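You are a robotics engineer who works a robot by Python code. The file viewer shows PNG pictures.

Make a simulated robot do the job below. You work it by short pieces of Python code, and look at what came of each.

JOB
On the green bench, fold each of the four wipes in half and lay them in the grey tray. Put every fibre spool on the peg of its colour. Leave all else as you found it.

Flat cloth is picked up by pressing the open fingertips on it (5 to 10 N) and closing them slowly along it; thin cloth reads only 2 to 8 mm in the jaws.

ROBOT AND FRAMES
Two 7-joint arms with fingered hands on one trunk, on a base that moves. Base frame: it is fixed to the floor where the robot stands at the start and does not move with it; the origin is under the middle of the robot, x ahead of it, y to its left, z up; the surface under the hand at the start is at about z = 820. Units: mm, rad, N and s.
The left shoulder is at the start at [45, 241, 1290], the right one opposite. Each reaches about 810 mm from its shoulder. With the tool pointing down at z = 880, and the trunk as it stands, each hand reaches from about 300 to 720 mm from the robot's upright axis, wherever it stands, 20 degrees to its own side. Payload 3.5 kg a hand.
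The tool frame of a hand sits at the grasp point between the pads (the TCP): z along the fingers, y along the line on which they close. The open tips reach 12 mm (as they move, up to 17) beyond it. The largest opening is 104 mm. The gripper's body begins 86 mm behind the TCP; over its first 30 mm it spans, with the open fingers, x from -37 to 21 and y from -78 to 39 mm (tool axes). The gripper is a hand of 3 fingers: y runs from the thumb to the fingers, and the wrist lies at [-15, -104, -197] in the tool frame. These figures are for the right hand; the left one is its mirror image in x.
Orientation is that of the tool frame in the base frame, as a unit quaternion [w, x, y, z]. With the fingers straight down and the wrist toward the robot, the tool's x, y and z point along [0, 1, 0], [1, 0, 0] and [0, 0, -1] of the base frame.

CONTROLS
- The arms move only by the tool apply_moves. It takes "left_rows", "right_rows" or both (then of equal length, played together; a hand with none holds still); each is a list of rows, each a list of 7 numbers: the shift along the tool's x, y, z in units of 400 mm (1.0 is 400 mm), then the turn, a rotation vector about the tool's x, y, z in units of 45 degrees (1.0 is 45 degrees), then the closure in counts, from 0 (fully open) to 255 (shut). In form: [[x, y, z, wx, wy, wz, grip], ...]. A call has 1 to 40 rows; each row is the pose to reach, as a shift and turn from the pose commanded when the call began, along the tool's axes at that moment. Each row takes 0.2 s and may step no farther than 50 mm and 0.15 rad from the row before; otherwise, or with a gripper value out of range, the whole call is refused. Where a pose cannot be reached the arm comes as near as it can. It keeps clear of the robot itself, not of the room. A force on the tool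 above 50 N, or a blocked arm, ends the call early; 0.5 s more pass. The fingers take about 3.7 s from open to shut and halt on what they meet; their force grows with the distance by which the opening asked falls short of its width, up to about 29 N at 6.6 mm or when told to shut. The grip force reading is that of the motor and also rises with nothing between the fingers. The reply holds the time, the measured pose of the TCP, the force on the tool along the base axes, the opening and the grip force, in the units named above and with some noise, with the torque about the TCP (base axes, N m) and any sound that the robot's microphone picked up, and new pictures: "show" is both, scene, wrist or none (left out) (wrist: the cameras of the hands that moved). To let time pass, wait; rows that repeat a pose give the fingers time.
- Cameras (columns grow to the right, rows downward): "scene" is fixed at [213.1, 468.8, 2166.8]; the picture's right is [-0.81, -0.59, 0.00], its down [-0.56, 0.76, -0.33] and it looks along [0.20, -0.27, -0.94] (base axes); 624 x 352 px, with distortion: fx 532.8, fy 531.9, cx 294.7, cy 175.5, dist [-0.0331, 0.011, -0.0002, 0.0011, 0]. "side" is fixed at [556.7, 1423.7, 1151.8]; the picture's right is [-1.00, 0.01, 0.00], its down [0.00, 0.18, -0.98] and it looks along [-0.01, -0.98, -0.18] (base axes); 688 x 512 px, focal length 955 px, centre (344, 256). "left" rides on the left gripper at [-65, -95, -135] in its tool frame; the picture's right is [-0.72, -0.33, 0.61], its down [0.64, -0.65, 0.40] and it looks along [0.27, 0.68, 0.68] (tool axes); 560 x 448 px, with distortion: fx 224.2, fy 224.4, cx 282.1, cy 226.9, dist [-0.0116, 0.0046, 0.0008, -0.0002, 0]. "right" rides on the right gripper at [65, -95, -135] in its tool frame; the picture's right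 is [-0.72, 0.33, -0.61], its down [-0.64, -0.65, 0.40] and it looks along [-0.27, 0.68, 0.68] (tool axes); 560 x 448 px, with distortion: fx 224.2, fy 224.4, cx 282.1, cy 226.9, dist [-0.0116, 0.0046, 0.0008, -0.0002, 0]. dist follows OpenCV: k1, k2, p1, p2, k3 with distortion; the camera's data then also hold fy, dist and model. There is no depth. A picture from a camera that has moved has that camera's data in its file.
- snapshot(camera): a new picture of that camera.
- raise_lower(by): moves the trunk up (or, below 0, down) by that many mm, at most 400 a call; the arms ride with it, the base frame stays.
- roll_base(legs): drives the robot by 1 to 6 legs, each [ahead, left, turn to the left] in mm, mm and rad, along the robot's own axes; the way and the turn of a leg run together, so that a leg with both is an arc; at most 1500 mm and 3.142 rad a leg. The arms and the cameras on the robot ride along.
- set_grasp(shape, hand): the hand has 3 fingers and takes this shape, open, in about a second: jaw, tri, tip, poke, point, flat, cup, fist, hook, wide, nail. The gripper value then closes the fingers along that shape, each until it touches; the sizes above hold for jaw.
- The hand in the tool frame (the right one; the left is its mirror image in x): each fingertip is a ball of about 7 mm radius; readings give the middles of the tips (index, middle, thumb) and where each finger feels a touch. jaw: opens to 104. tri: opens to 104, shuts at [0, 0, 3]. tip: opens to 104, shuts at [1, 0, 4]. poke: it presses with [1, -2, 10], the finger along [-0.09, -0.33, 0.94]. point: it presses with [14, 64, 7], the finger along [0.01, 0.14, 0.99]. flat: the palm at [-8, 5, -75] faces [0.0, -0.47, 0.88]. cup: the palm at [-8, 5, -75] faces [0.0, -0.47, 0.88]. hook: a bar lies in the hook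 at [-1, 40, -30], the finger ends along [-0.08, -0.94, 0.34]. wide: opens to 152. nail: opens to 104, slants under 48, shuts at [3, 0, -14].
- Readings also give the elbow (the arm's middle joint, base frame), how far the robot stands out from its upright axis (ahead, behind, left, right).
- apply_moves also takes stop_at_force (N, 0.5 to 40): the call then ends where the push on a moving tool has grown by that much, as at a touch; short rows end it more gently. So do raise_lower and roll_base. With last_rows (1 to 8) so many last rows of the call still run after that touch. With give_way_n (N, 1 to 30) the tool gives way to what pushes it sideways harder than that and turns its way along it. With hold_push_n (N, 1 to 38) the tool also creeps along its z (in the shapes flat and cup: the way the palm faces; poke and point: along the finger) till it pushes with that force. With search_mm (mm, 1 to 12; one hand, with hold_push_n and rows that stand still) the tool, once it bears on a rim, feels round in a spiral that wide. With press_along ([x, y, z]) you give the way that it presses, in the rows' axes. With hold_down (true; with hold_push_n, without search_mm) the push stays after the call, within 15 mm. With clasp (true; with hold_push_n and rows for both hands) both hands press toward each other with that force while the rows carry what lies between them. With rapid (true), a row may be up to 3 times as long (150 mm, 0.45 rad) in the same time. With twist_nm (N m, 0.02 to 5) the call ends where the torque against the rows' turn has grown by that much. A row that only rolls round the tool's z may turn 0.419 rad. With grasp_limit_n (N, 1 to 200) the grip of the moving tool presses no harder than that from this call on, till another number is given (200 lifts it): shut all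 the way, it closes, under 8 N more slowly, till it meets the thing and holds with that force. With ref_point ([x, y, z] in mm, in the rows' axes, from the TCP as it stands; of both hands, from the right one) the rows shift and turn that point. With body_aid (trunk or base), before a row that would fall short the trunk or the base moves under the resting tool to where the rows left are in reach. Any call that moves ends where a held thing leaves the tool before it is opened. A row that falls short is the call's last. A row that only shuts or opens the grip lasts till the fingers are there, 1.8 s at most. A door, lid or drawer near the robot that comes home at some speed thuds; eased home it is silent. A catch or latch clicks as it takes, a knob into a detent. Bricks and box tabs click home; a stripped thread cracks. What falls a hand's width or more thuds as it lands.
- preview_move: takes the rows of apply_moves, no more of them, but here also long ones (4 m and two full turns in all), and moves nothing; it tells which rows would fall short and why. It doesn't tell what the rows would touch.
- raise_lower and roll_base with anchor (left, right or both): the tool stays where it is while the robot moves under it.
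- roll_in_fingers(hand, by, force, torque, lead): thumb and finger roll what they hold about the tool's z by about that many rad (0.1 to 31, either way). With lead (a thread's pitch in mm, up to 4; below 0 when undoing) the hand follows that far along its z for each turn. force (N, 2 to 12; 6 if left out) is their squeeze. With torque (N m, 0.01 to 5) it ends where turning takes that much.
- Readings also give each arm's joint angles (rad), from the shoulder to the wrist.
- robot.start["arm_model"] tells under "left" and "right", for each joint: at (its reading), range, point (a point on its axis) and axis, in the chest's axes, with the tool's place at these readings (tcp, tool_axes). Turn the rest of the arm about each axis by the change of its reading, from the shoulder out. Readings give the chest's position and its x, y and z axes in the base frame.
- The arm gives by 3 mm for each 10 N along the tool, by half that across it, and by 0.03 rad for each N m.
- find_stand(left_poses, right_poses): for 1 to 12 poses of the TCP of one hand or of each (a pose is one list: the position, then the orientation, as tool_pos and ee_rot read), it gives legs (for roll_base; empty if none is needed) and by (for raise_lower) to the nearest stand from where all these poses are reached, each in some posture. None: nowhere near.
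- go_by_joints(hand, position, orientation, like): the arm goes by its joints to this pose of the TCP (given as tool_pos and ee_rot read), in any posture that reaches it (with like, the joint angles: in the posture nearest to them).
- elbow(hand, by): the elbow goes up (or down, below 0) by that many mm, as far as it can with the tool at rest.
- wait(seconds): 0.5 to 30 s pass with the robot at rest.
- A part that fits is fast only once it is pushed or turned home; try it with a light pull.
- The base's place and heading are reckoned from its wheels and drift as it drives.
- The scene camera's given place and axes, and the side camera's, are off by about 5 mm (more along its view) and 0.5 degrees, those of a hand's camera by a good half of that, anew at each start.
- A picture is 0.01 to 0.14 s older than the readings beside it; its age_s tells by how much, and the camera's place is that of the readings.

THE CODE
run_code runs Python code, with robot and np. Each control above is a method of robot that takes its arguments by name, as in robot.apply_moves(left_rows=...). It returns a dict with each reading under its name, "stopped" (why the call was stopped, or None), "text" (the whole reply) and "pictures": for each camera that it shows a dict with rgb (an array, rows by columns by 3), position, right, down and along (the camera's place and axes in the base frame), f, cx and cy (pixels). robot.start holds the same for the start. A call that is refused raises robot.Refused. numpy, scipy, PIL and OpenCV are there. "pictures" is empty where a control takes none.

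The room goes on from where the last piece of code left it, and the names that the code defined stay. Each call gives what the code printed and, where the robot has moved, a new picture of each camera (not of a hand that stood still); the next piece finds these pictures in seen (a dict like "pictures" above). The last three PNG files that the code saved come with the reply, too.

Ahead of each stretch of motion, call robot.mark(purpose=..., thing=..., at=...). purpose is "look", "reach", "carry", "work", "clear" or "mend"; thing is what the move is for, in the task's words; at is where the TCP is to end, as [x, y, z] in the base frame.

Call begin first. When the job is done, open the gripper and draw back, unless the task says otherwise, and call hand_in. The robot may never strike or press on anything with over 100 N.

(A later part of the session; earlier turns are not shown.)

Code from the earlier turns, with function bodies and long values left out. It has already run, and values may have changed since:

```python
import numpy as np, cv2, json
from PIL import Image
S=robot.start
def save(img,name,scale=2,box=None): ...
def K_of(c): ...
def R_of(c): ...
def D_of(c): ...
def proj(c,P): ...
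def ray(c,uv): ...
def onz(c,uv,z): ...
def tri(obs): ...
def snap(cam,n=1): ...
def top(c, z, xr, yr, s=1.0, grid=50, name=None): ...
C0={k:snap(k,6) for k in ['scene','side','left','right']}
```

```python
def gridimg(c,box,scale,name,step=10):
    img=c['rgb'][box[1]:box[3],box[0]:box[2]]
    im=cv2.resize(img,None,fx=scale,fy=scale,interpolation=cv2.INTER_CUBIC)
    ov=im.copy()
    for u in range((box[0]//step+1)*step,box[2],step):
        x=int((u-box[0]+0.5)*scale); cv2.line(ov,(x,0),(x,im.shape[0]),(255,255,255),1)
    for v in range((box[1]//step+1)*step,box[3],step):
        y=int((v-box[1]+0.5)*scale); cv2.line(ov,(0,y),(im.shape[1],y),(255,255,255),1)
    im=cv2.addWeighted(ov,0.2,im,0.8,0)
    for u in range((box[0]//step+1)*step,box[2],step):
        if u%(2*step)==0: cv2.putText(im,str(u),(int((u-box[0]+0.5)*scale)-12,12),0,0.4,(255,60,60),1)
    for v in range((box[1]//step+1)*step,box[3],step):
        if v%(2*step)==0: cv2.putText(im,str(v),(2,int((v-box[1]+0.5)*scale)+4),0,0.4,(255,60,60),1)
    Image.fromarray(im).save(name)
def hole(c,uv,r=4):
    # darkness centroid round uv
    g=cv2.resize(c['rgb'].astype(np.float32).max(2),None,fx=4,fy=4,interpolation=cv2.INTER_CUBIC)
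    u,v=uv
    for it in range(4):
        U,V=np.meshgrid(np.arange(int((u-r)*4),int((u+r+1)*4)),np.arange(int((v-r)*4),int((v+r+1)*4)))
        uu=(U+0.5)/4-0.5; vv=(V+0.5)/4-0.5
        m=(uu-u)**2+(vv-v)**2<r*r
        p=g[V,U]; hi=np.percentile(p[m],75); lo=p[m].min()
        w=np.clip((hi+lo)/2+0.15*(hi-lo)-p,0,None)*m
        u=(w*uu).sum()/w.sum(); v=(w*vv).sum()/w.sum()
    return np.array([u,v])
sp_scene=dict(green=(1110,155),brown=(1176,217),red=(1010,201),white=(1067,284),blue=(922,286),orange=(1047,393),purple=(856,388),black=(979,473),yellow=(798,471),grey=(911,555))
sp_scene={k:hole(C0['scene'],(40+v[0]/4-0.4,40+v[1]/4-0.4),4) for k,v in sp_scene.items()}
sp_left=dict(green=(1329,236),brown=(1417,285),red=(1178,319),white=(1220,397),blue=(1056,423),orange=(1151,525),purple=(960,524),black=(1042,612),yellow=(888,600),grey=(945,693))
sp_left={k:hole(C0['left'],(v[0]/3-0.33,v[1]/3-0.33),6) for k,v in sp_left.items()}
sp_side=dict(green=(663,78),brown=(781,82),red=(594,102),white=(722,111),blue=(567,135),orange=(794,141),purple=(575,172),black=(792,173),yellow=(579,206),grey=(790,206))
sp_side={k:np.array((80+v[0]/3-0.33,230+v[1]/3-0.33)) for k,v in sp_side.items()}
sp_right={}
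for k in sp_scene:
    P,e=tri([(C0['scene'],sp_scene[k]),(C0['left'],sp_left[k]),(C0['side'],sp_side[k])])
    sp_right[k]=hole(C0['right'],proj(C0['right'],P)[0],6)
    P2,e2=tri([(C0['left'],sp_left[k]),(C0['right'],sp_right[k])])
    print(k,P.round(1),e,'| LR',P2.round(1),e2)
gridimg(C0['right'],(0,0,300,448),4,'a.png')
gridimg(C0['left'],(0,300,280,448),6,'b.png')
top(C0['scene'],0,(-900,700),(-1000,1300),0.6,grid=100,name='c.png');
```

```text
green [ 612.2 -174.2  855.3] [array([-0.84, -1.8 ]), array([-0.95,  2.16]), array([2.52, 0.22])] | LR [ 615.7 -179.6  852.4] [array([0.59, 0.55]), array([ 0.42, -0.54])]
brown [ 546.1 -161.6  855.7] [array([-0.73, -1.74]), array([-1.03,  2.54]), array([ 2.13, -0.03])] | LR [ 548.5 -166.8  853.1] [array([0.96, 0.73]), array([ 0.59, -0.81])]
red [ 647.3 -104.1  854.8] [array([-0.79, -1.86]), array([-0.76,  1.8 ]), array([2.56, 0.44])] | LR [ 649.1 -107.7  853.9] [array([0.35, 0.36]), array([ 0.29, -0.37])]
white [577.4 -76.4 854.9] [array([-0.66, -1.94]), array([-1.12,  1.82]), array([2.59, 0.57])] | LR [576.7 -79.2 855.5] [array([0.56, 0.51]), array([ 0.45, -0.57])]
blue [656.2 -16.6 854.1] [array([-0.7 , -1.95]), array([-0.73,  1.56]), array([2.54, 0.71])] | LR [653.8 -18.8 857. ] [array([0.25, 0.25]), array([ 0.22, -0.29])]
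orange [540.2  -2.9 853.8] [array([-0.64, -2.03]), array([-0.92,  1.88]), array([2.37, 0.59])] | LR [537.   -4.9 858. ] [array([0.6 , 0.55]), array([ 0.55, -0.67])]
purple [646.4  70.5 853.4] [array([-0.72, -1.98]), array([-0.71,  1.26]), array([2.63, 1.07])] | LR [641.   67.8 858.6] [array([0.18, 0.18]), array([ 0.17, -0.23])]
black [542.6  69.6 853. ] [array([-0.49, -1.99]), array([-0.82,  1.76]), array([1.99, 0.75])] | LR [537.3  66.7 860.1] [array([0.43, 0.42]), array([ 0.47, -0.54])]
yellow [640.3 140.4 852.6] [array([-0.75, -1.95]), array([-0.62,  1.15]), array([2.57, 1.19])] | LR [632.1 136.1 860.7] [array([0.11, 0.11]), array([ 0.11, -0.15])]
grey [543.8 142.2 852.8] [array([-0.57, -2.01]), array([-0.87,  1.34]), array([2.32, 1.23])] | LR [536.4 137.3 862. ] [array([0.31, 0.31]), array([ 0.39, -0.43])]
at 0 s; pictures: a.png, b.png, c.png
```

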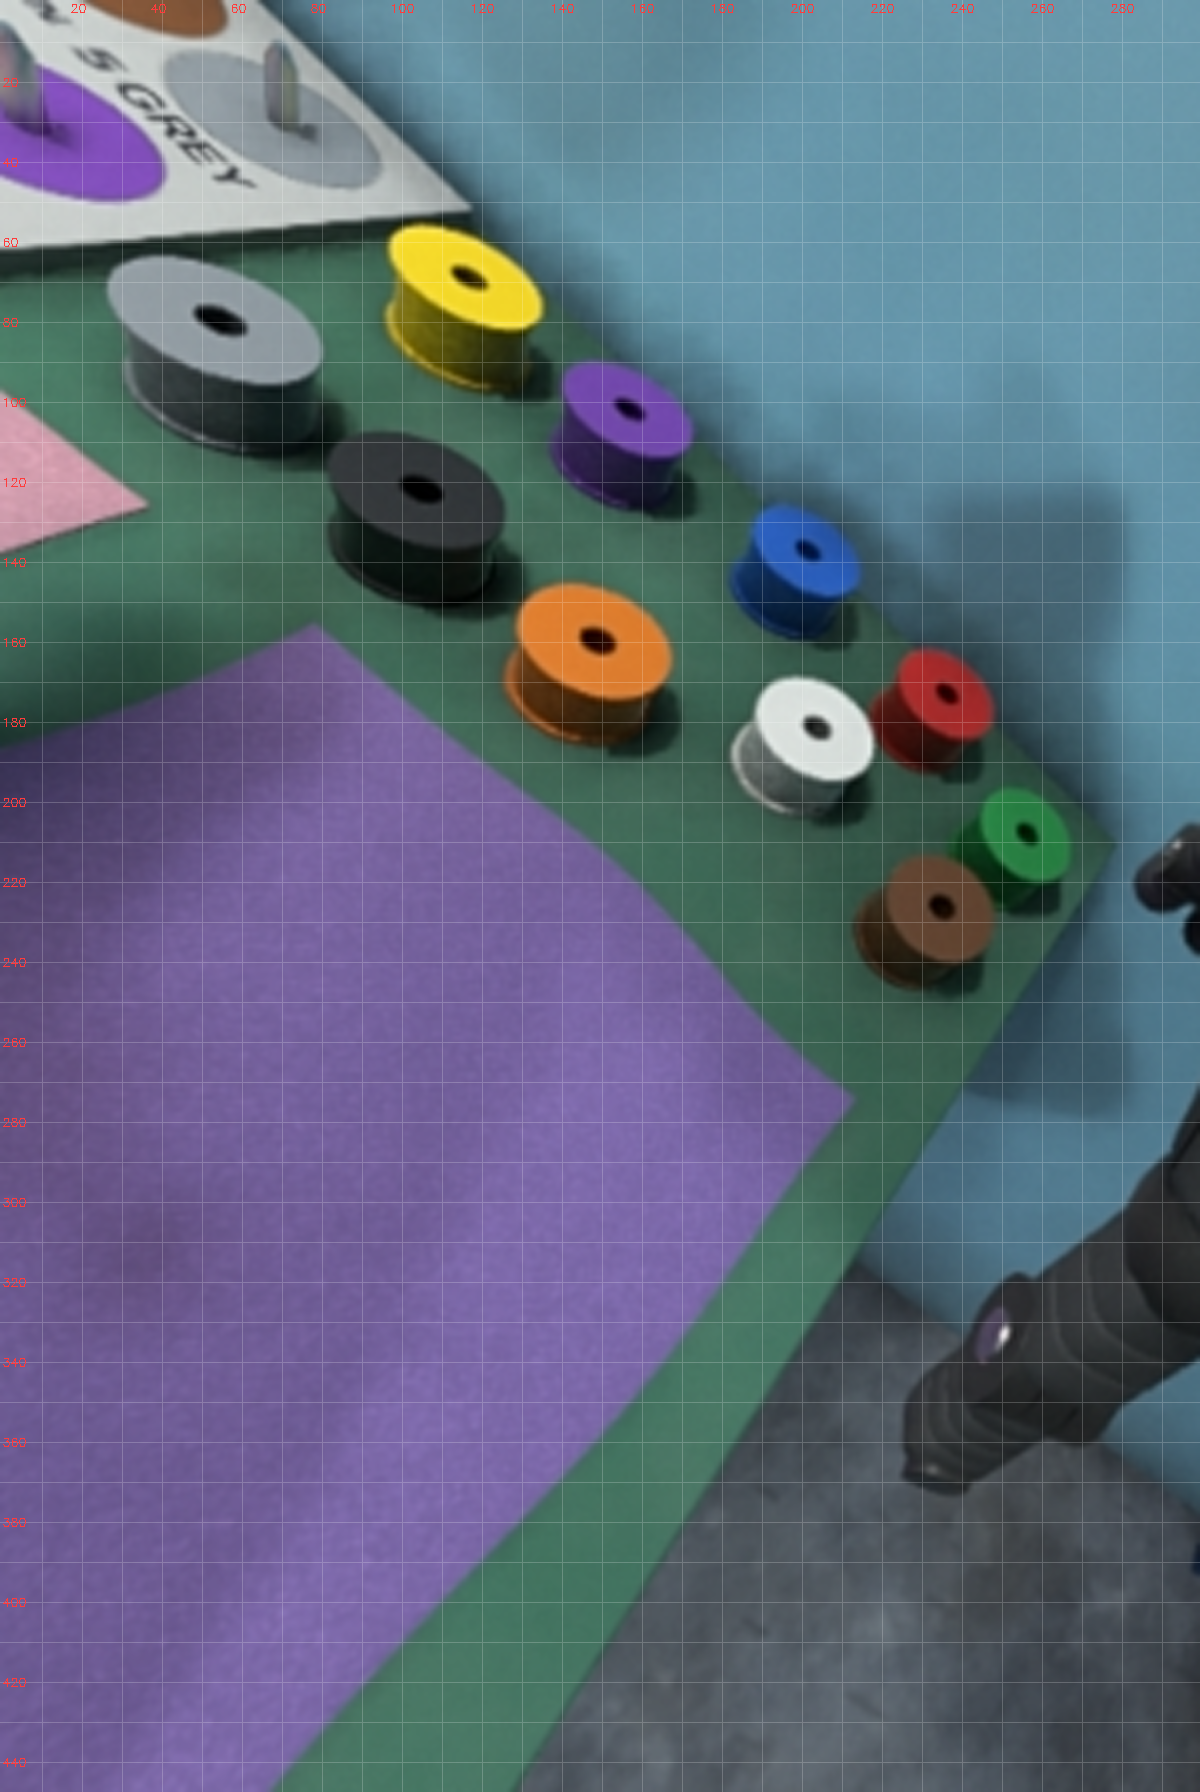

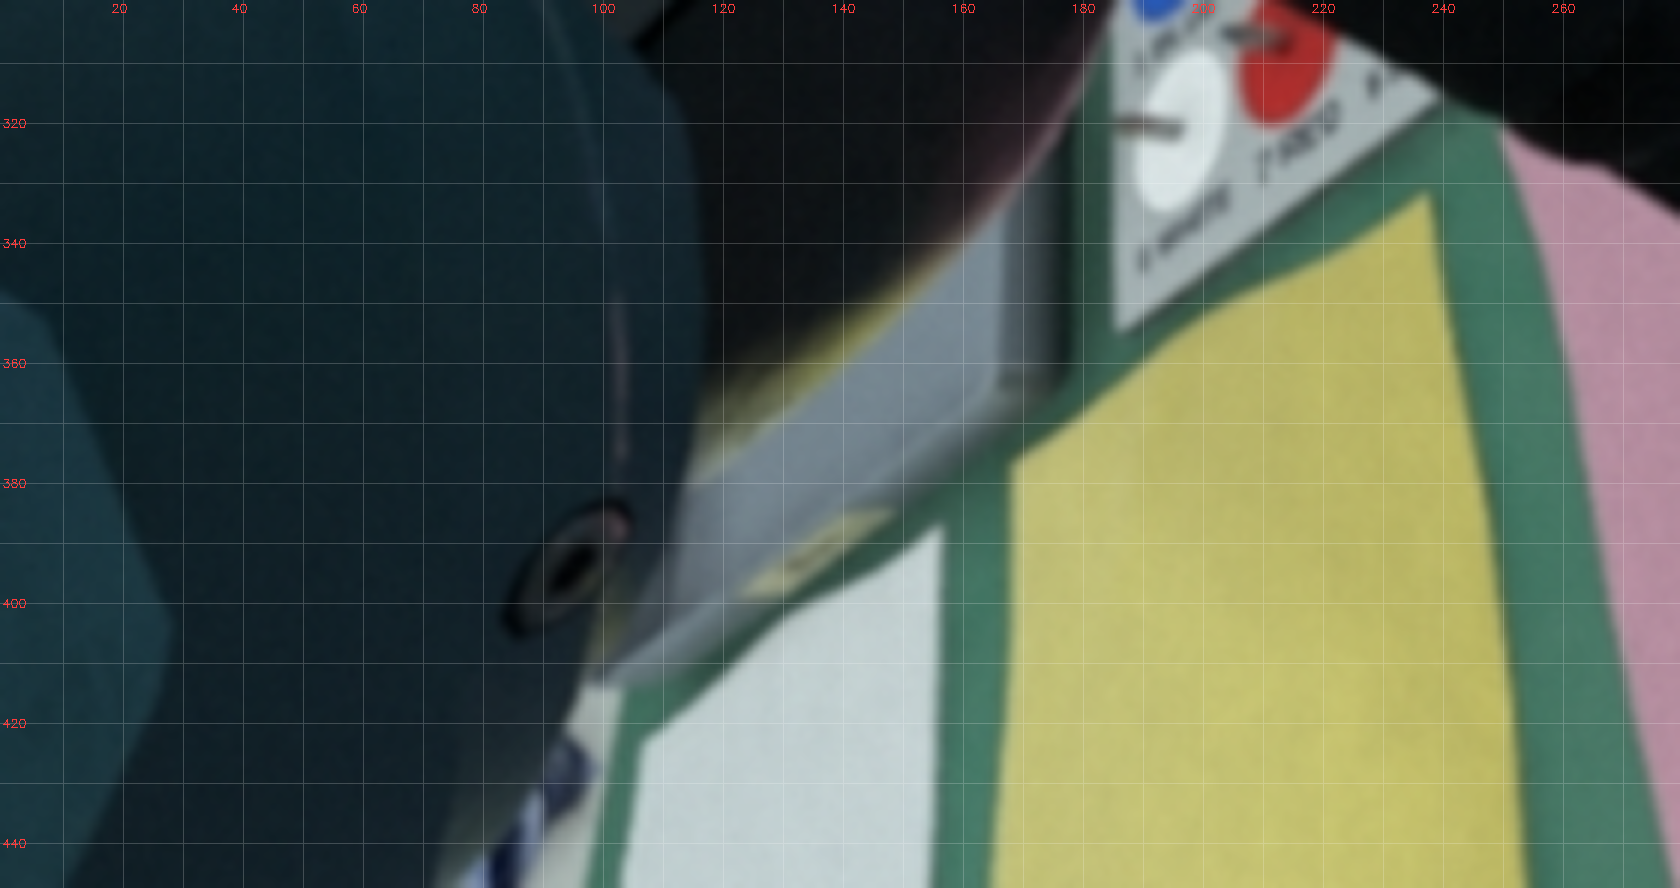

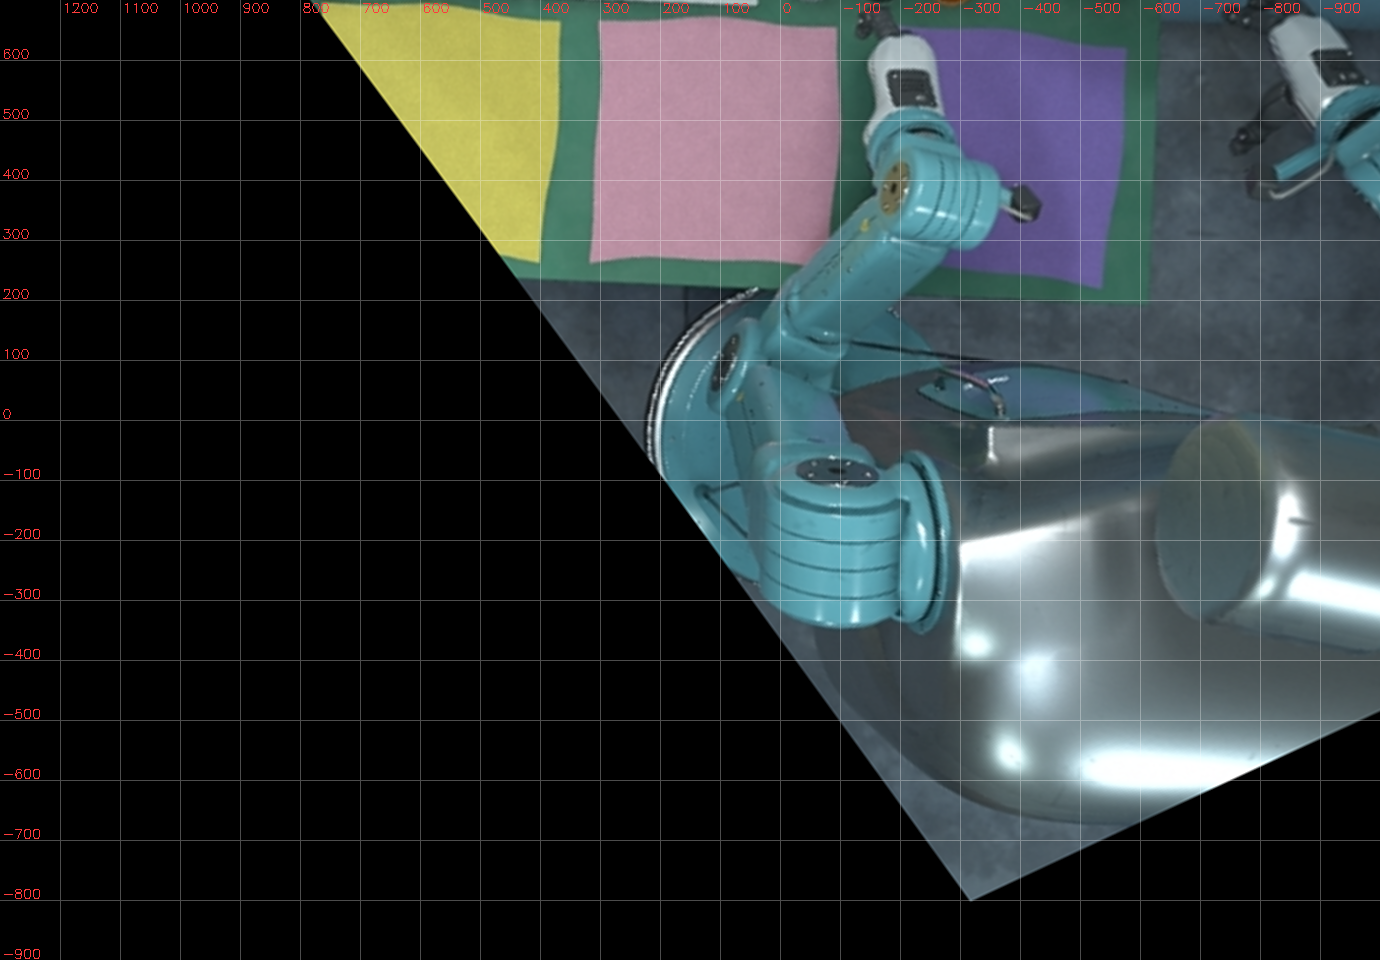

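```python
from scipy.optimize import least_squares
from scipy.spatial.transform import Rotation as Rot
def corner(c,uv,w=3):
    img=cv2.resize(c['rgb'],None,fx=4,fy=4,interpolation=cv2.INTER_CUBIC).astype(np.float32)
    g=img[...,0]*0.7+img[...,2]*0.3
    p=np.array([[[(uv[0]+0.5)*4-0.5,(uv[1]+0.5)*4-0.5]]],np.float32)
    cv2.cornerSubPix(g,p,(w*4,w*4),(2,2),(3,50,0.01))
    return (p[0,0]+0.5)/4-0.5
sc=lambda u,v:(40+u/4-0.4,40+v/4-0.4)
lf=lambda u,v:(u/3-0.33,v/3-0.33)
sd=lambda u,v:(80+u/3-0.33,230+v/3-0.33)
rt=lambda u,v:(u/4-0.4,v/4-0.4)
F={
 'puFR':dict(scene=sc(1281,277),left=lf(1630,348),side=sd(913,129),right=rt(856,1099)),
 'puFL':dict(left=lf(1128,684),side=sd(891,233),right=rt(315,623)),
 'puNR':dict(scene=sc(1563,499),side=sd(1359,139)),
 'puNL':dict(left=lf(1557,1264),side=sd(1414,242)),
 'piFR':dict(scene=sc(1001,586),left=lf(1049,744),side=sd(901,261),right=rt(150,505)),
 'piFL':dict(scene=sc(762,876),side=sd(912,414)),
 'piNL':dict(scene=sc(1073,1127),side=sd(1573,422)),
 'piNR':dict(left=lf(1447,1323),side=sd(1438,263)),
 'yeFR':dict(scene=sc(723,926),left=lf(714,995),side=sd(919,450)),
 'yeFL':dict(scene=sc(442,1235),left=lf(506,1130),side=sd(899,719)),
 'yeNR':dict(scene=sc(1020,1198),side=sd(1613,465)),
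 'whFR':dict(left=lf(471,1162),side=sd(911,794)),
 'bdFR':dict(scene=sc(685,492),left=lf(832,617),side=sd(434,286),right=rt(472,209)),
 'bdNR':dict(scene=sc(897,661),left=lf(917,802),side=sd(862,289)),
 'bdNL':dict(scene=sc(513,1108),left=lf(558,1066)),
}
OBS=[]
for k,d in F.items():
    for cam,uv in d.items():
        q=corner(C0[cam],uv)
        if np.linalg.norm(q-uv)>1.5: print('far',k,cam,q-uv); q=np.array(uv)
        OBS.append((k,cam,np.array(uv)*0.5+q*0.5))
for k in sp_scene:
    for cam,d in zip(['scene','left','side','right'],[sp_scene,sp_left,sp_side,sp_right]): OBS.append(('s_'+k,cam,d[k]))
names=sorted(set(o[0] for o in OBS)); cams=['scene','side','left','right']
def fix(c,d):
    # d: shift (camera axes) and small rotation (camera axes)
    R=R_of(c); R2=Rot.from_rotvec(d[3:]).as_matrix().T@R
    o=dict(c); o['position']=c['position']+R.T@d[:3]; o['right'],o['down'],o['along']=R2; return o
def grp(n): return 1 if n.startswith('s_') else 2 if n.startswith('bd') else 0
x0=np.r_[np.zeros(24),[822,855,828],np.concatenate([tri([(C0[c],uv) for n2,c,uv in OBS if n2==n])[0][:2] for n in names])]
def res(x):
    cs={c:fix(C0[c],x[6*i:6*i+6]) for i,c in enumerate(cams)}
    r=[]
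    for n,c,uv in OBS:
        j=names.index(n); r+=list((proj(cs[c],[x[27+2*j],x[28+2*j],x[24+grp(n)]])[0]-uv)/0.4)
    for i,c in enumerate(cams):
        s=1 if i<2 else 0.55
        r+=list(x[6*i:6*i+3]/(np.array([3.5,3.5,6])*s))+list(x[6*i+3:6*i+6]/(0.006*s))
    r.append((x[24]-822)/5)
    return np.array(r)
sol=least_squares(res,x0,loss='soft_l1'); x=sol.x
print('rms',np.sqrt(np.mean(res(x)[:2*len(OBS)]**2))*0.4,'z',x[24:27])
CAL={c:x[6*i:6*i+6] for i,c in enumerate(cams)}
for c in cams: print(c,CAL[c][:3].round(1),np.degrees(CAL[c][3:]).round(2))
PT={n:np.array([x[27+2*j],x[28+2*j],x[24+grp(n)]]) for j,n in enumerate(names)}
for n in names: print(n,PT[n].round(1))
cov=np.linalg.inv(sol.jac.T@sol.jac); print(np.sqrt(np.diag(cov))[24:31].round(2))
```

```text
rms 0.1784591415796522 z [820.02852674 852.2871089  828.03613518]
scene [ 0.1 -1.1 -3.9] [ 0.3  -0.04 -0.08]
side [3.  0.9 3.5] [-0.05 -0.06  0.04]
left [-0.6  0.6 -1.4] [0.1  0.04 0.28]
right [ 0.4 -0.4  6.3] [0.   0.07 0.02]
bdFR [703.3 189.2 828. ]
bdNL [529.9 565.  828. ]
bdNR [514.3 196.9 828. ]
piFL [499.7 359.8 820. ]
piFR [493.5 112.3 820. ]
piNL [247.5 369.2 820. ]
piNR [242.2 120.3 820. ]
puFL [495.3  58.1 820. ]
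puFR [ 472.7 -189.9  820. ]
puNL [244.8  82.8 820. ]
puNR [ 221.9 -163.5  820. ]
s_black [544.2  66.7 852.3]
s_blue [658.9 -20.9 852.3]
s_brown [ 548.9 -168.3  852.3]
s_green [ 615.4 -180.9  852.3]
s_grey [545.3 139.9 852.3]
s_orange [542.2  -6.5 852.3]
s_purple [648.7  67.2 852.3]
s_red [ 650.4 -109.8  852.3]
s_white [580.  -81.5 852.3]
s_yellow [642.1 137.9 852.3]
whFR [516.6 698.8 820. ]
yeFL [517.8 648.5 820. ]
yeFR [499.2 400.  820. ]
yeNR [247.6 421.6 820. ]
[2.3  2.26 2.32 2.71 1.88 2.47 2.72]
at 0 s; pictures: none, as the robot has not moved
```

```python
from scipy.spatial.transform import Slerp
from scipy.interpolate import PchipInterpolator
ST=dict(S)
def upd(r):
    global ST
    for k,v in r.items():
        if k not in('pictures',): ST[k]=v
    return r
def q2R(q): return Rot.from_quat([q[1],q[2],q[3],q[0]])
def R2q(R):
    q=R.as_quat(); return [float(q[3]),float(q[0]),float(q[1]),float(q[2])]
RD=Rot.from_matrix(np.array([[0,1,0],[1,0,0],[0,0,-1.]]).T)
def ori(yaw=0,tilt=0,roll=0):
    # yaw: ccw from above; tilt: fingers forward; roll: fingers toward +y (degrees)
    return Rot.from_euler('z',yaw,degrees=True)*Rot.from_euler('y',-tilt,degrees=True)*Rot.from_euler('x',roll,degrees=True)*RD
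def cur(h): return np.array(ST[h+'_tool_pos'],float),q2R(ST[h+'_ee_rot'])
GR={'left':0,'right':0}
def torow(h,p,R,g,base=None):
    p0,R0=base or cur(h)
    return list(R0.inv().apply(np.array(p)-p0)/400)+list((R0.inv()*R).as_rotvec()/(np.pi/4))+[float(np.clip(g,0,255))]
def curve(h,wps,m=400,rnd=0.0):
    # wps: (pos,Rot,grip); dense, corner-rounded path from the present pose
    p0,R0=cur(h)
    P=[p0]+[np.array(w[0],float) for w in wps]; Rs=[R0]+[w[1] for w in wps]; G=[GR[h]]+[w[2] for w in wps]
    V=np.array([np.r_[p,(R0.inv()*R).as_rotvec()*330,g] for p,R,g in zip(P,Rs,G)])
    return V
def plan(paths,step=40,n=None,ease=True,rnd=25):
    hs=list(paths); Vs={h:curve(h,paths[h]) for h in hs}
    d=np.max([np.maximum(np.linalg.norm(np.diff(V[:,:3],axis=0),axis=1),np.linalg.norm(np.diff(V[:,3:6],axis=0),axis=1)) for V in Vs.values()],axis=0)+1e-3
    s=np.r_[0,np.cumsum(d)]; L=s[-1]
    if n is None: n=int(np.ceil(L/step*(1.25 if ease else 1)))+(1 if ease and L>10 else 0)
    n=max(n,1)
    t=np.arange(1,n+1)/n
    if ease and n>2:
        tt=np.linspace(0,1,1001); v=np.clip(np.minimum(tt,1-tt)/0.2,0,1)*0.85+0.15; c=np.cumsum(v); c=(c-c[0])/(c[-1]-c[0]); t=np.interp(t,tt,c)
    out={};ab={}
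    for h in hs:
        V=Vs[h]; p0,R0=cur(h); rows=[];ab[h]=[]
        for ti in t:
            w=min(rnd,ti*L,(1-ti)*L); ss=ti*L+np.linspace(-w,w,15)
            v=np.array([np.interp(ss,s,V[:,j]).mean() for j in range(7)])
            R=R0*Rot.from_rotvec(v[3:6]/330); rows.append(torow(h,v[:3],R,v[6])); ab[h].append((v[:3],R,v[6]))
        out[h+'_rows']=rows
    return out,ab
def brief(r,hs=('left','right')):
    print('t',r.get('clock'),'stopped',r['stopped'],'base',ST.get('robot x, y, heading'))
    for h in hs:
        if h+'_tool_pos' in r: print(' ',h,r[h+'_tool_pos'],'F',r[h+'_contact_force'],'open',r[h+'_opening'],'gf',r[h+'_grip_force'],'tips',r.get(h+'_fingertips'),'elb',r.get(h+'_elbow'))
    known=('clock','left_','right_','trunk travel','robot x','stands out','chest ')
    for l in r['text'].split('\n'):
        if not l.startswith(known): print('  >',l)
def go(paths,step=40,n=None,ease=True,rnd=25,quiet=False,**kw):
    rows,ab=plan(paths,step,n,ease,rnd)
    r=upd(robot.apply_moves(**rows,**kw))
    for h in paths: GR[h]=paths[h][-1][2]
    if not quiet: brief(r,list(paths))
    return r
def prev(paths,step=40,**k):
    rows,ab=plan(paths,step,**k); r=robot.preview_move(**rows); print(len(list(rows.values())[0]),'rows:',r['text']); return r
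def pinchpts(FL,FR,NL,NR,half=95):
    ml=(FL+NL)/2; mr=(FR+NR)/2; c=(ml+mr)/2; u=(ml-mr); u=u/np.linalg.norm(u)
    return c,np.degrees(np.arctan2(-u[0],u[1])),c+half*u,c-half*u
c,yaw,pl,pr=pinchpts(*[PT['pu'+k][:2] for k in['FL','FR','NL','NR']]); print(c,yaw,pl,pr)
prev({'left':[([*pl,832],ori(yaw),145)],'right':[([*pr,832],ori(yaw),145)]})
for yb in (0,):
  L=[list(np.r_[p,R2q(ori(-2,t))]) for p,t in [((700,875,945),22),((610,875,835),15)]]
  Rr=[list(np.r_[p,R2q(ori(-2,t))]) for p,t in [((693,685,945),22),((603,685,835),15)]]
  print(robot.find_stand(left_poses=L,right_poses=Rr)['text'])
Cs=fix(C0['side'],CAL['side']); Cc=fix(C0['scene'],CAL['scene']); Cl=fix(C0['left'],CAL['left'])
gridimg(C0['side'],(70,380,400,512),5,'a.png'); gridimg(C0['scene'],(20,260,200,352),8,'b.png')
```

```text
[358.67222073 -53.11791599] -5.257019475670988 [367.37646435  41.48248645] [ 349.96797712 -147.71831844]
8 rows: every row is in reach
left fingertips at the last pose, as now bent (base frame): [[425.0, 30.0, 829.0], [427.0, 47.0, 828.0], [309.0, 47.0, 830.0]]
right fingertips at the last pose, as now bent (base frame): [[408.0, -147.0, 829.0], [408.0, -164.0, 828.0], [291.0, -142.0, 830.0]]
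legs: [[150.0, 600.0, 0.0]]
by: -100.0
at 0 s; pictures: scene, side, a.png, b.png
```

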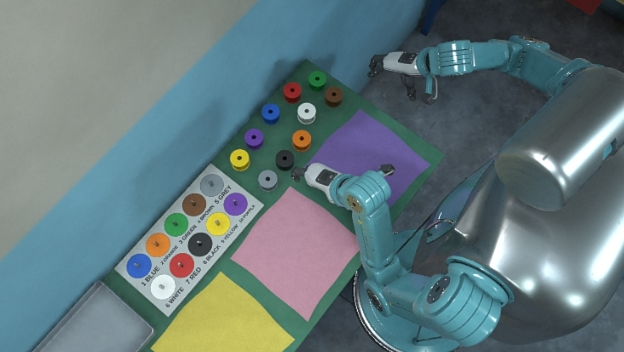

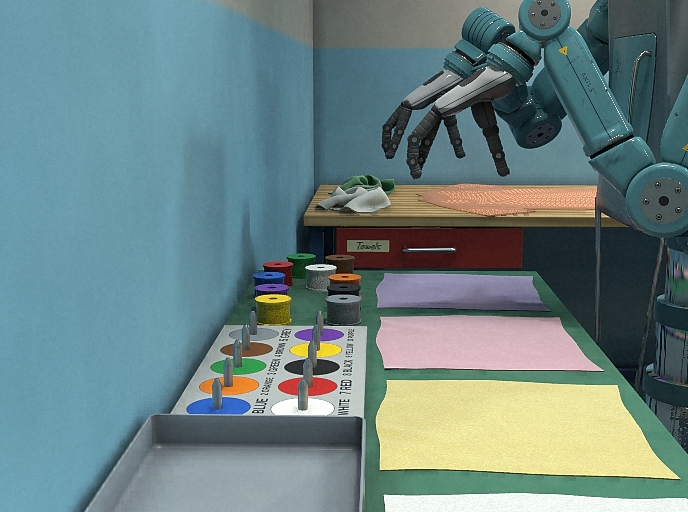

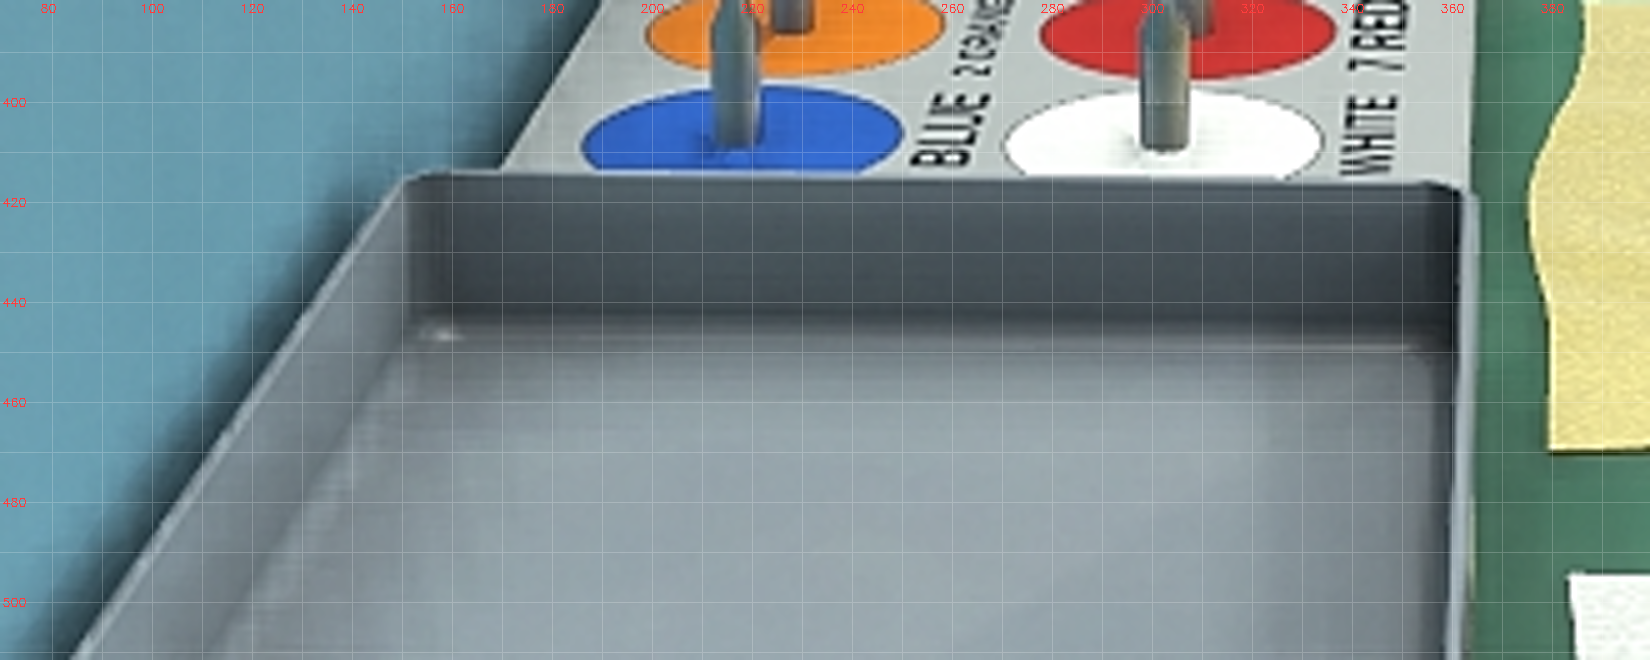

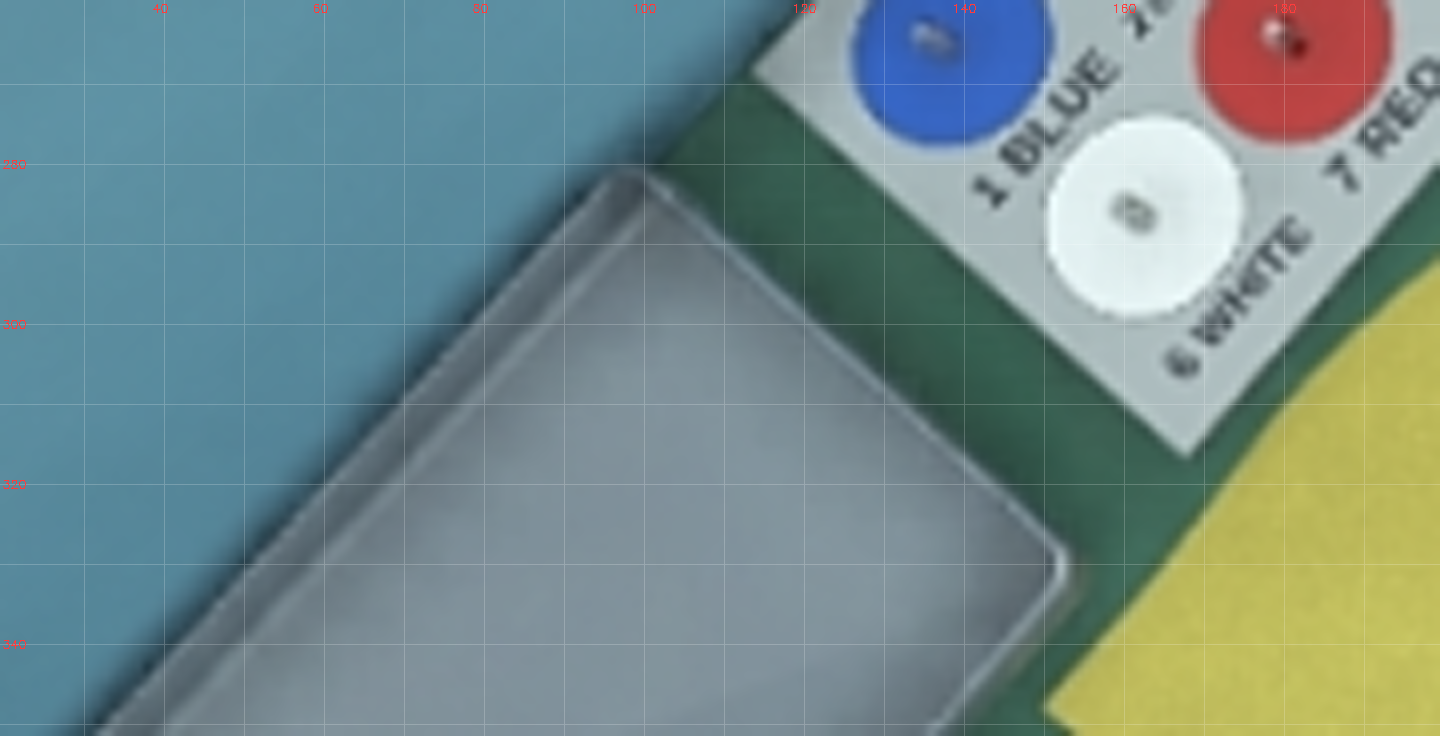

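```python
a,e=tri([(Cs,np.array((151,413.3))),(Cc,np.array((98,278.3)))]); print('far right rim',a.round(1),e)
b,e=tri([(Cs,np.array((365,416.5))),(Cc,np.array((154.5,330.2)))]); print('near right rim',b.round(1),e)
z=(a[2]+b[2])/2
print('rim far',onz(Cs,[(85,510)],z).round(1),onz(Cc,[(32,351)],z).round(1),'near',onz(Cs,[(362,510)],z).round(1))
print('left end',onz(Cl,[(99,412)],z).round(1),'bench end',onz(Cl,[(104,414),(97,447)],820).round(1),'white FL',onz(Cl,[(106.5,423)],820).round(1))
print('floor',onz(Cs,[(152,446),(360,450),(110,510)],823).round(1))
AM=S['arm_model']
def fk(h,q,all=False):
    m=AM[h]; R=np.eye(3); t=np.zeros(3); pts=[]
    for i in range(7):
        p=R@np.array(m['point'][i])+t; a=R@np.array(m['axis'][i]); a/=np.linalg.norm(a); pts.append(p)
        Q=Rot.from_rotvec(a*(q[i]-m['at'][i])).as_matrix(); R=Q@R; t=Q@(t-p)+p
    P=R@np.array(m['tcp'])+t; A=R@np.array(m['tool_axes']).T
    return (P,A,pts) if all else (P,A)
def ik(h,p,R,chest,cax,q0=None):
    m=AM[h]; rg=np.array(m['range']); q0=np.clip(np.array(q0 if q0 is not None else m['at']),rg[:,0]+.02,rg[:,1]-.02)
    cax=np.array(cax); pc=cax@(np.array(p)-chest); Rc=cax@R.as_matrix()
    def f(q):
        P,A=fk(h,q); return np.r_[P-pc,Rot.from_matrix(A@Rc.T).as_rotvec()*200,(q-q0)*0.3]
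    s=least_squares(f,q0,bounds=(rg[:,0],rg[:,1])); return s.x,np.linalg.norm(s.fun[:6])
ch=np.array(S['chest position']); cax=S['chest axes']
for bx,by in [(0,780),(30,780),(30,700),(50,700)]:
    o=[]
    for h,dy in(('left',95),('right',-95)):
        for p,t in [((697,780+dy,945),22),((607,780+dy,835),15)]:
            q,e=ik(h,p,ori(-2,t),ch+[bx,by,0],cax); o.append((round(e,1),round(q[3],2)))
    print(bx,by,o)
top(Cs,820,(200,540),(-230,720),1.9,name='a.png');top(Cc,820,(200,540),(-230,720),1.9,name='b.png');
```

```text
far right rim [722.6 596.8 852.8] [array([-0.83, -0.28]), array([0.27, 0.18])]
near right rim [528.9 606.5 852.3] [array([-0.04, -0.01]), array([0.01, 0.01])]
rim far [[730.7 793.2 852.6]] [[731.7 818.1 852.6]] near [[536.5 795.1 852.6]]
left end [[548.3 927.1 852.6]] bench end [[556.8 978.1 820. ]
 [485.6 984.6 820. ]] white FL [[526.7 950.9 820. ]]
floor [[721.3 601.  823. ]
 [533.4 612.3 823. ]
 [729.  731.1 823. ]]
0 780 [(np.float64(0.0), np.float64(1.0)), (np.float64(0.0), np.float64(1.15)), (np.float64(0.0), np.float64(0.98)), (np.float64(0.0), np.float64(1.13))]
30 780 [(np.float64(0.0), np.float64(1.21)), (np.float64(0.0), np.float64(1.31)), (np.float64(0.0), np.float64(1.19)), (np.float64(0.0), np.float64(1.3))]
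30 700 [(np.float64(0.0), np.float64(1.3)), (np.float64(0.0), np.float64(1.4)), (np.float64(0.0), np.float64(0.98)), (np.float64(0.0), np.float64(1.1))]
50 700 [(np.float64(0.0), np.float64(1.42)), (np.float64(0.0), np.float64(1.49)), (np.float64(0.0), np.float64(1.12)), (np.float64(0.0), np.float64(1.21))]
at 0 s; pictures: a.png, b.png
```

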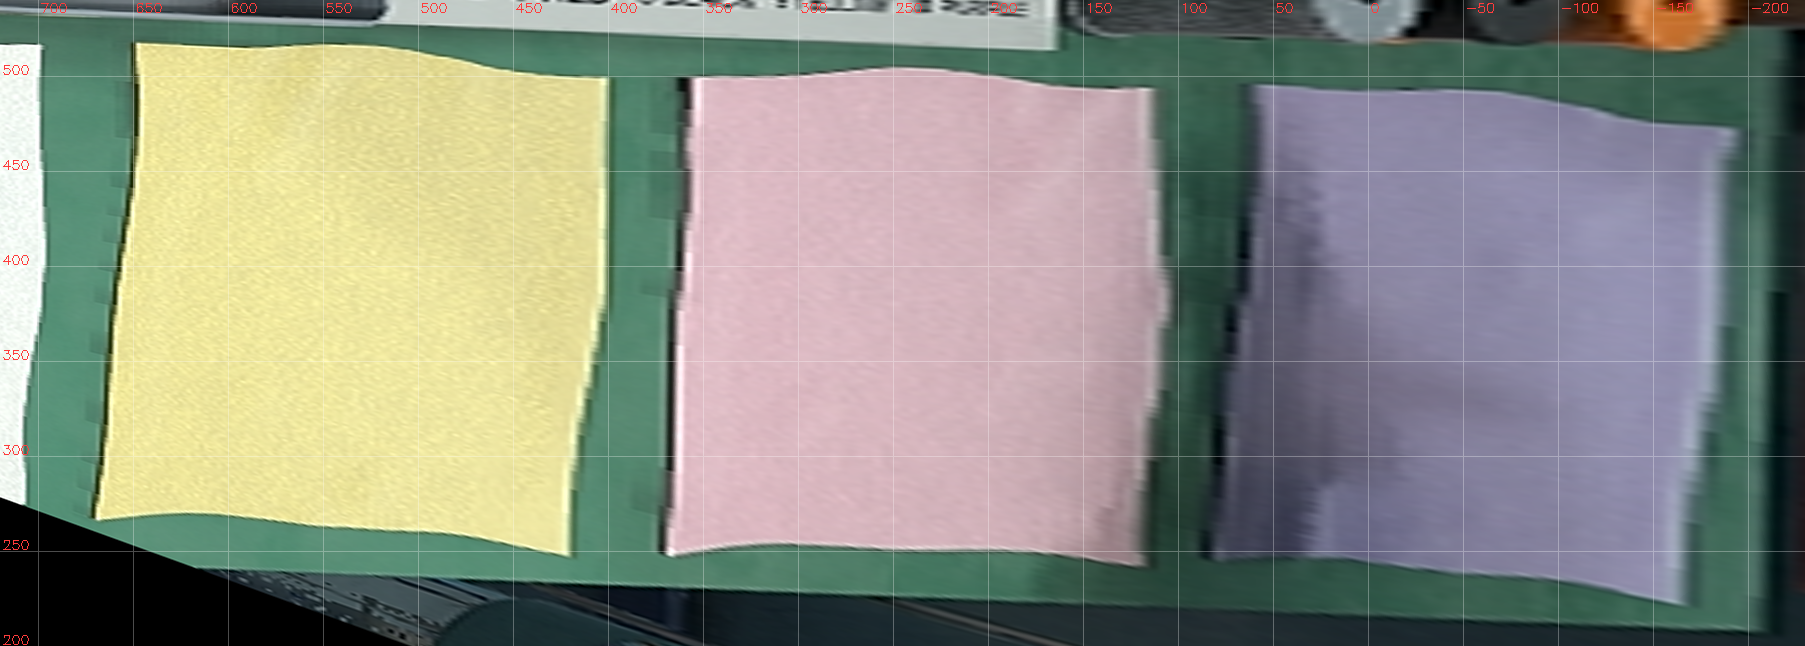

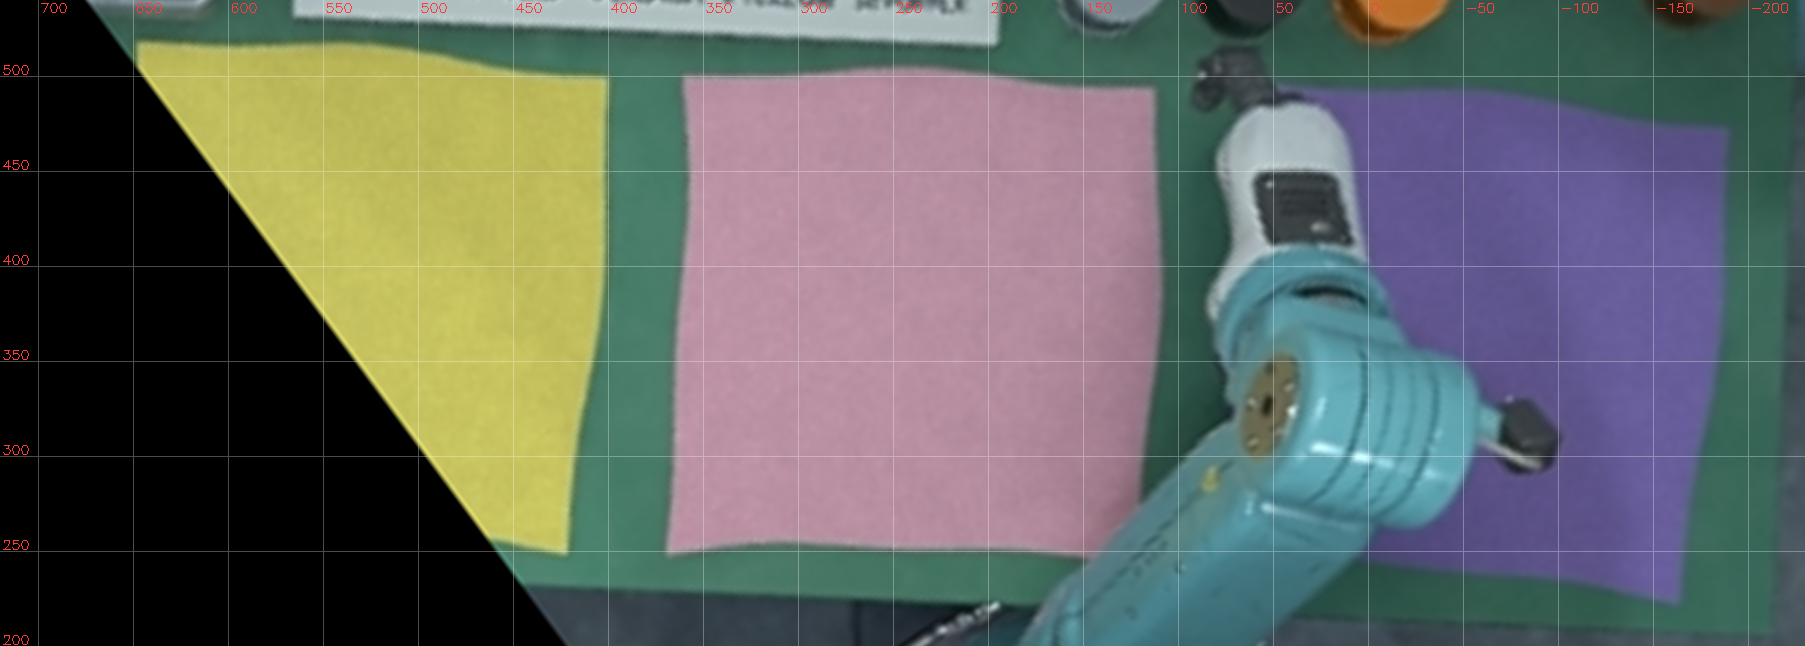

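```python
c,yaw,pl,pr=pinchpts(*[PT['pu'+k][:2] for k in['FL','FR','NL','NR']],half=97)
pl=pl+[1,0];pr=pr+[1,0]
robot.mark(purpose='reach',thing='purple wipe',at=[*map(float,c),842.])
G0=140
r=go({'left':[([*pl,875],ori(yaw),G0),([*pl,842],ori(yaw),G0)],'right':[([*pr,875],ori(yaw),G0),([*pr,842],ori(yaw),G0)]},step=30)
print(r['text'])
```

```text
t 2.5 stopped None base [-1.0, 1.5, 0.006]
  left [368.5, 43.6, 842.0] F [0.4, 0.0, 0.5] open 41.6 gf 0.1 tips [[-5.9, 27.0, 3.8], [10.6, 28.9, 3.2], [0.4, -26.8, 3.3]] elb [97.0, 286.0, 994.0]
  right [350.7, -149.1, 841.7] F [-0.4, -0.1, 0.8] open 44.6 gf 0.1 tips [[5.7, 29.3, 4.1], [-10.3, 29.7, 3.4], [-0.1, -29.2, 3.0]] elb [90.0, -387.0, 1028.0]
  > left joints allow a turn about the tool's z of: [4.189, -0.524]
  > right joints allow a turn about the tool's z of: [1.222, -4.712]
clock: 2.5
left_tool_pos: [368.5, 43.6, 842.0]
left_ee_rot: [-0.001, 0.738, 0.675, 0.001]
left_contact_force: [0.4, 0.0, 0.5]
left_moment: [0.01, 0.09, -0.01]
left_opening: 41.6
left_grip_force: 0.1
left_shape: jaw
left_fingertips: [[-5.9, 27.0, 3.8], [10.6, 28.9, 3.2], [0.4, -26.8, 3.3]]
left_joint angles: [0.182, 0.223, -0.876, 1.939, -0.241, -1.393, 0.826]
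left_elbow: [97.0, 286.0, 994.0]
right_tool_pos: [350.7, -149.1, 841.7]
right_ee_rot: [0.0, 0.737, 0.676, -0.001]
right_contact_force: [-0.4, -0.1, 0.8]
right_moment: [0.02, 0.01, 0.03]
right_opening: 44.6
right_grip_force: 0.1
right_shape: jaw
right_fingertips: [[5.7, 29.3, 4.1], [-10.3, 29.7, 3.4], [-0.1, -29.2, 3.0]]
right_joint angles: [0.173, 0.579, -0.901, 2.129, -0.14, -1.414, 1.117]
right_elbow: [90.0, -387.0, 1028.0]
left joints allow a turn about the tool's z of: [4.189, -0.524]
right joints allow a turn about the tool's z of: [1.222, -4.712]
trunk travel left (down, up): [-385.0, 369.0]
robot x, y, heading: [-1.0, 1.5, 0.006]
stands out: [430.0, 240.0, 350.0, 460.0]
chest position: [25.1, -0.0, 1290.8]
chest axes: [[0.9976, 0.0, -0.0697], [0.0, 1.0, 0.0], [0.0697, 0.0, 0.9976]]
at 2 s; pictures: scene, right, left, side
```

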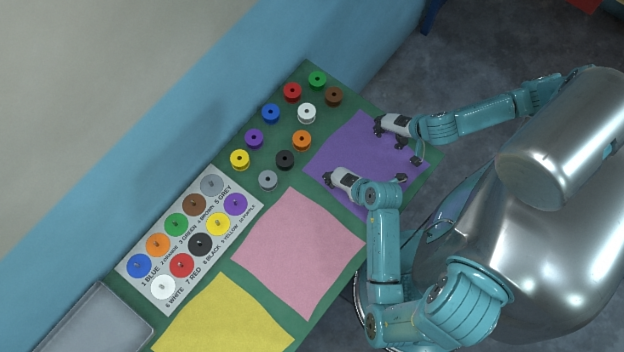

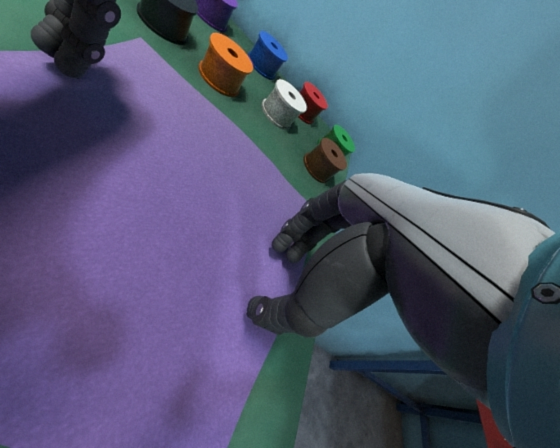

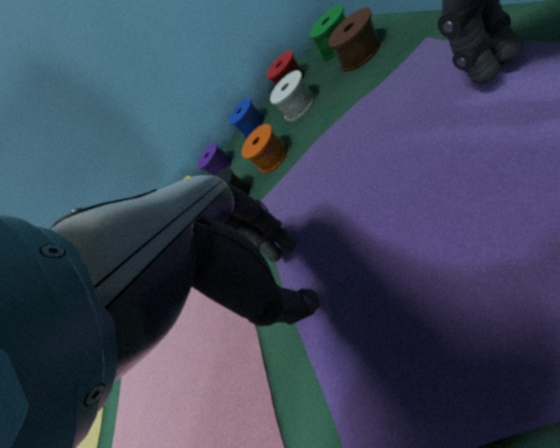

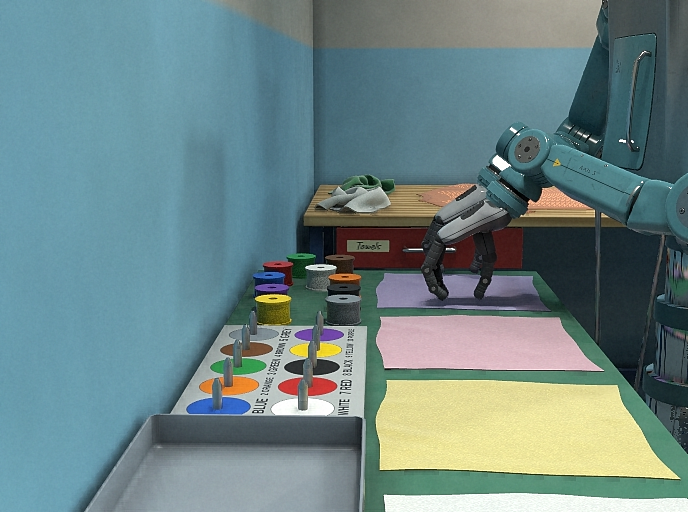

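```python
def cam(name,n=3): return fix(snap(name,n),CAL[name])
A={k:cam(k) for k in cams}
VIEWS=[(dict(ST),{k:A[k] for k in('left','right')})]
def marks(c,z,xr,yr,s,pts,name,grid=50):
    top(c,z,xr,yr,s,grid=grid,name=name); im=np.array(Image.open(name))
    for p in pts: cv2.drawMarker(im,(int(round((yr[1]-p[1])*s)),int(round((xr[1]-p[0])*s))),(255,0,0),cv2.MARKER_CROSS,10,1)
    Image.fromarray(im).save(name); return im
pts=[PT['pu'+k] for k in['FL','FR','NL','NR']]+[cur('left')[0],cur('right')[0]]
ims=[marks(A[k],820.5,(190,540),(-230,130),2,pts,'t.png') for k in('left','right')]
Image.fromarray(np.hstack(ims)).save('t.png')
```

```text
at 2 s; pictures: t.png
```

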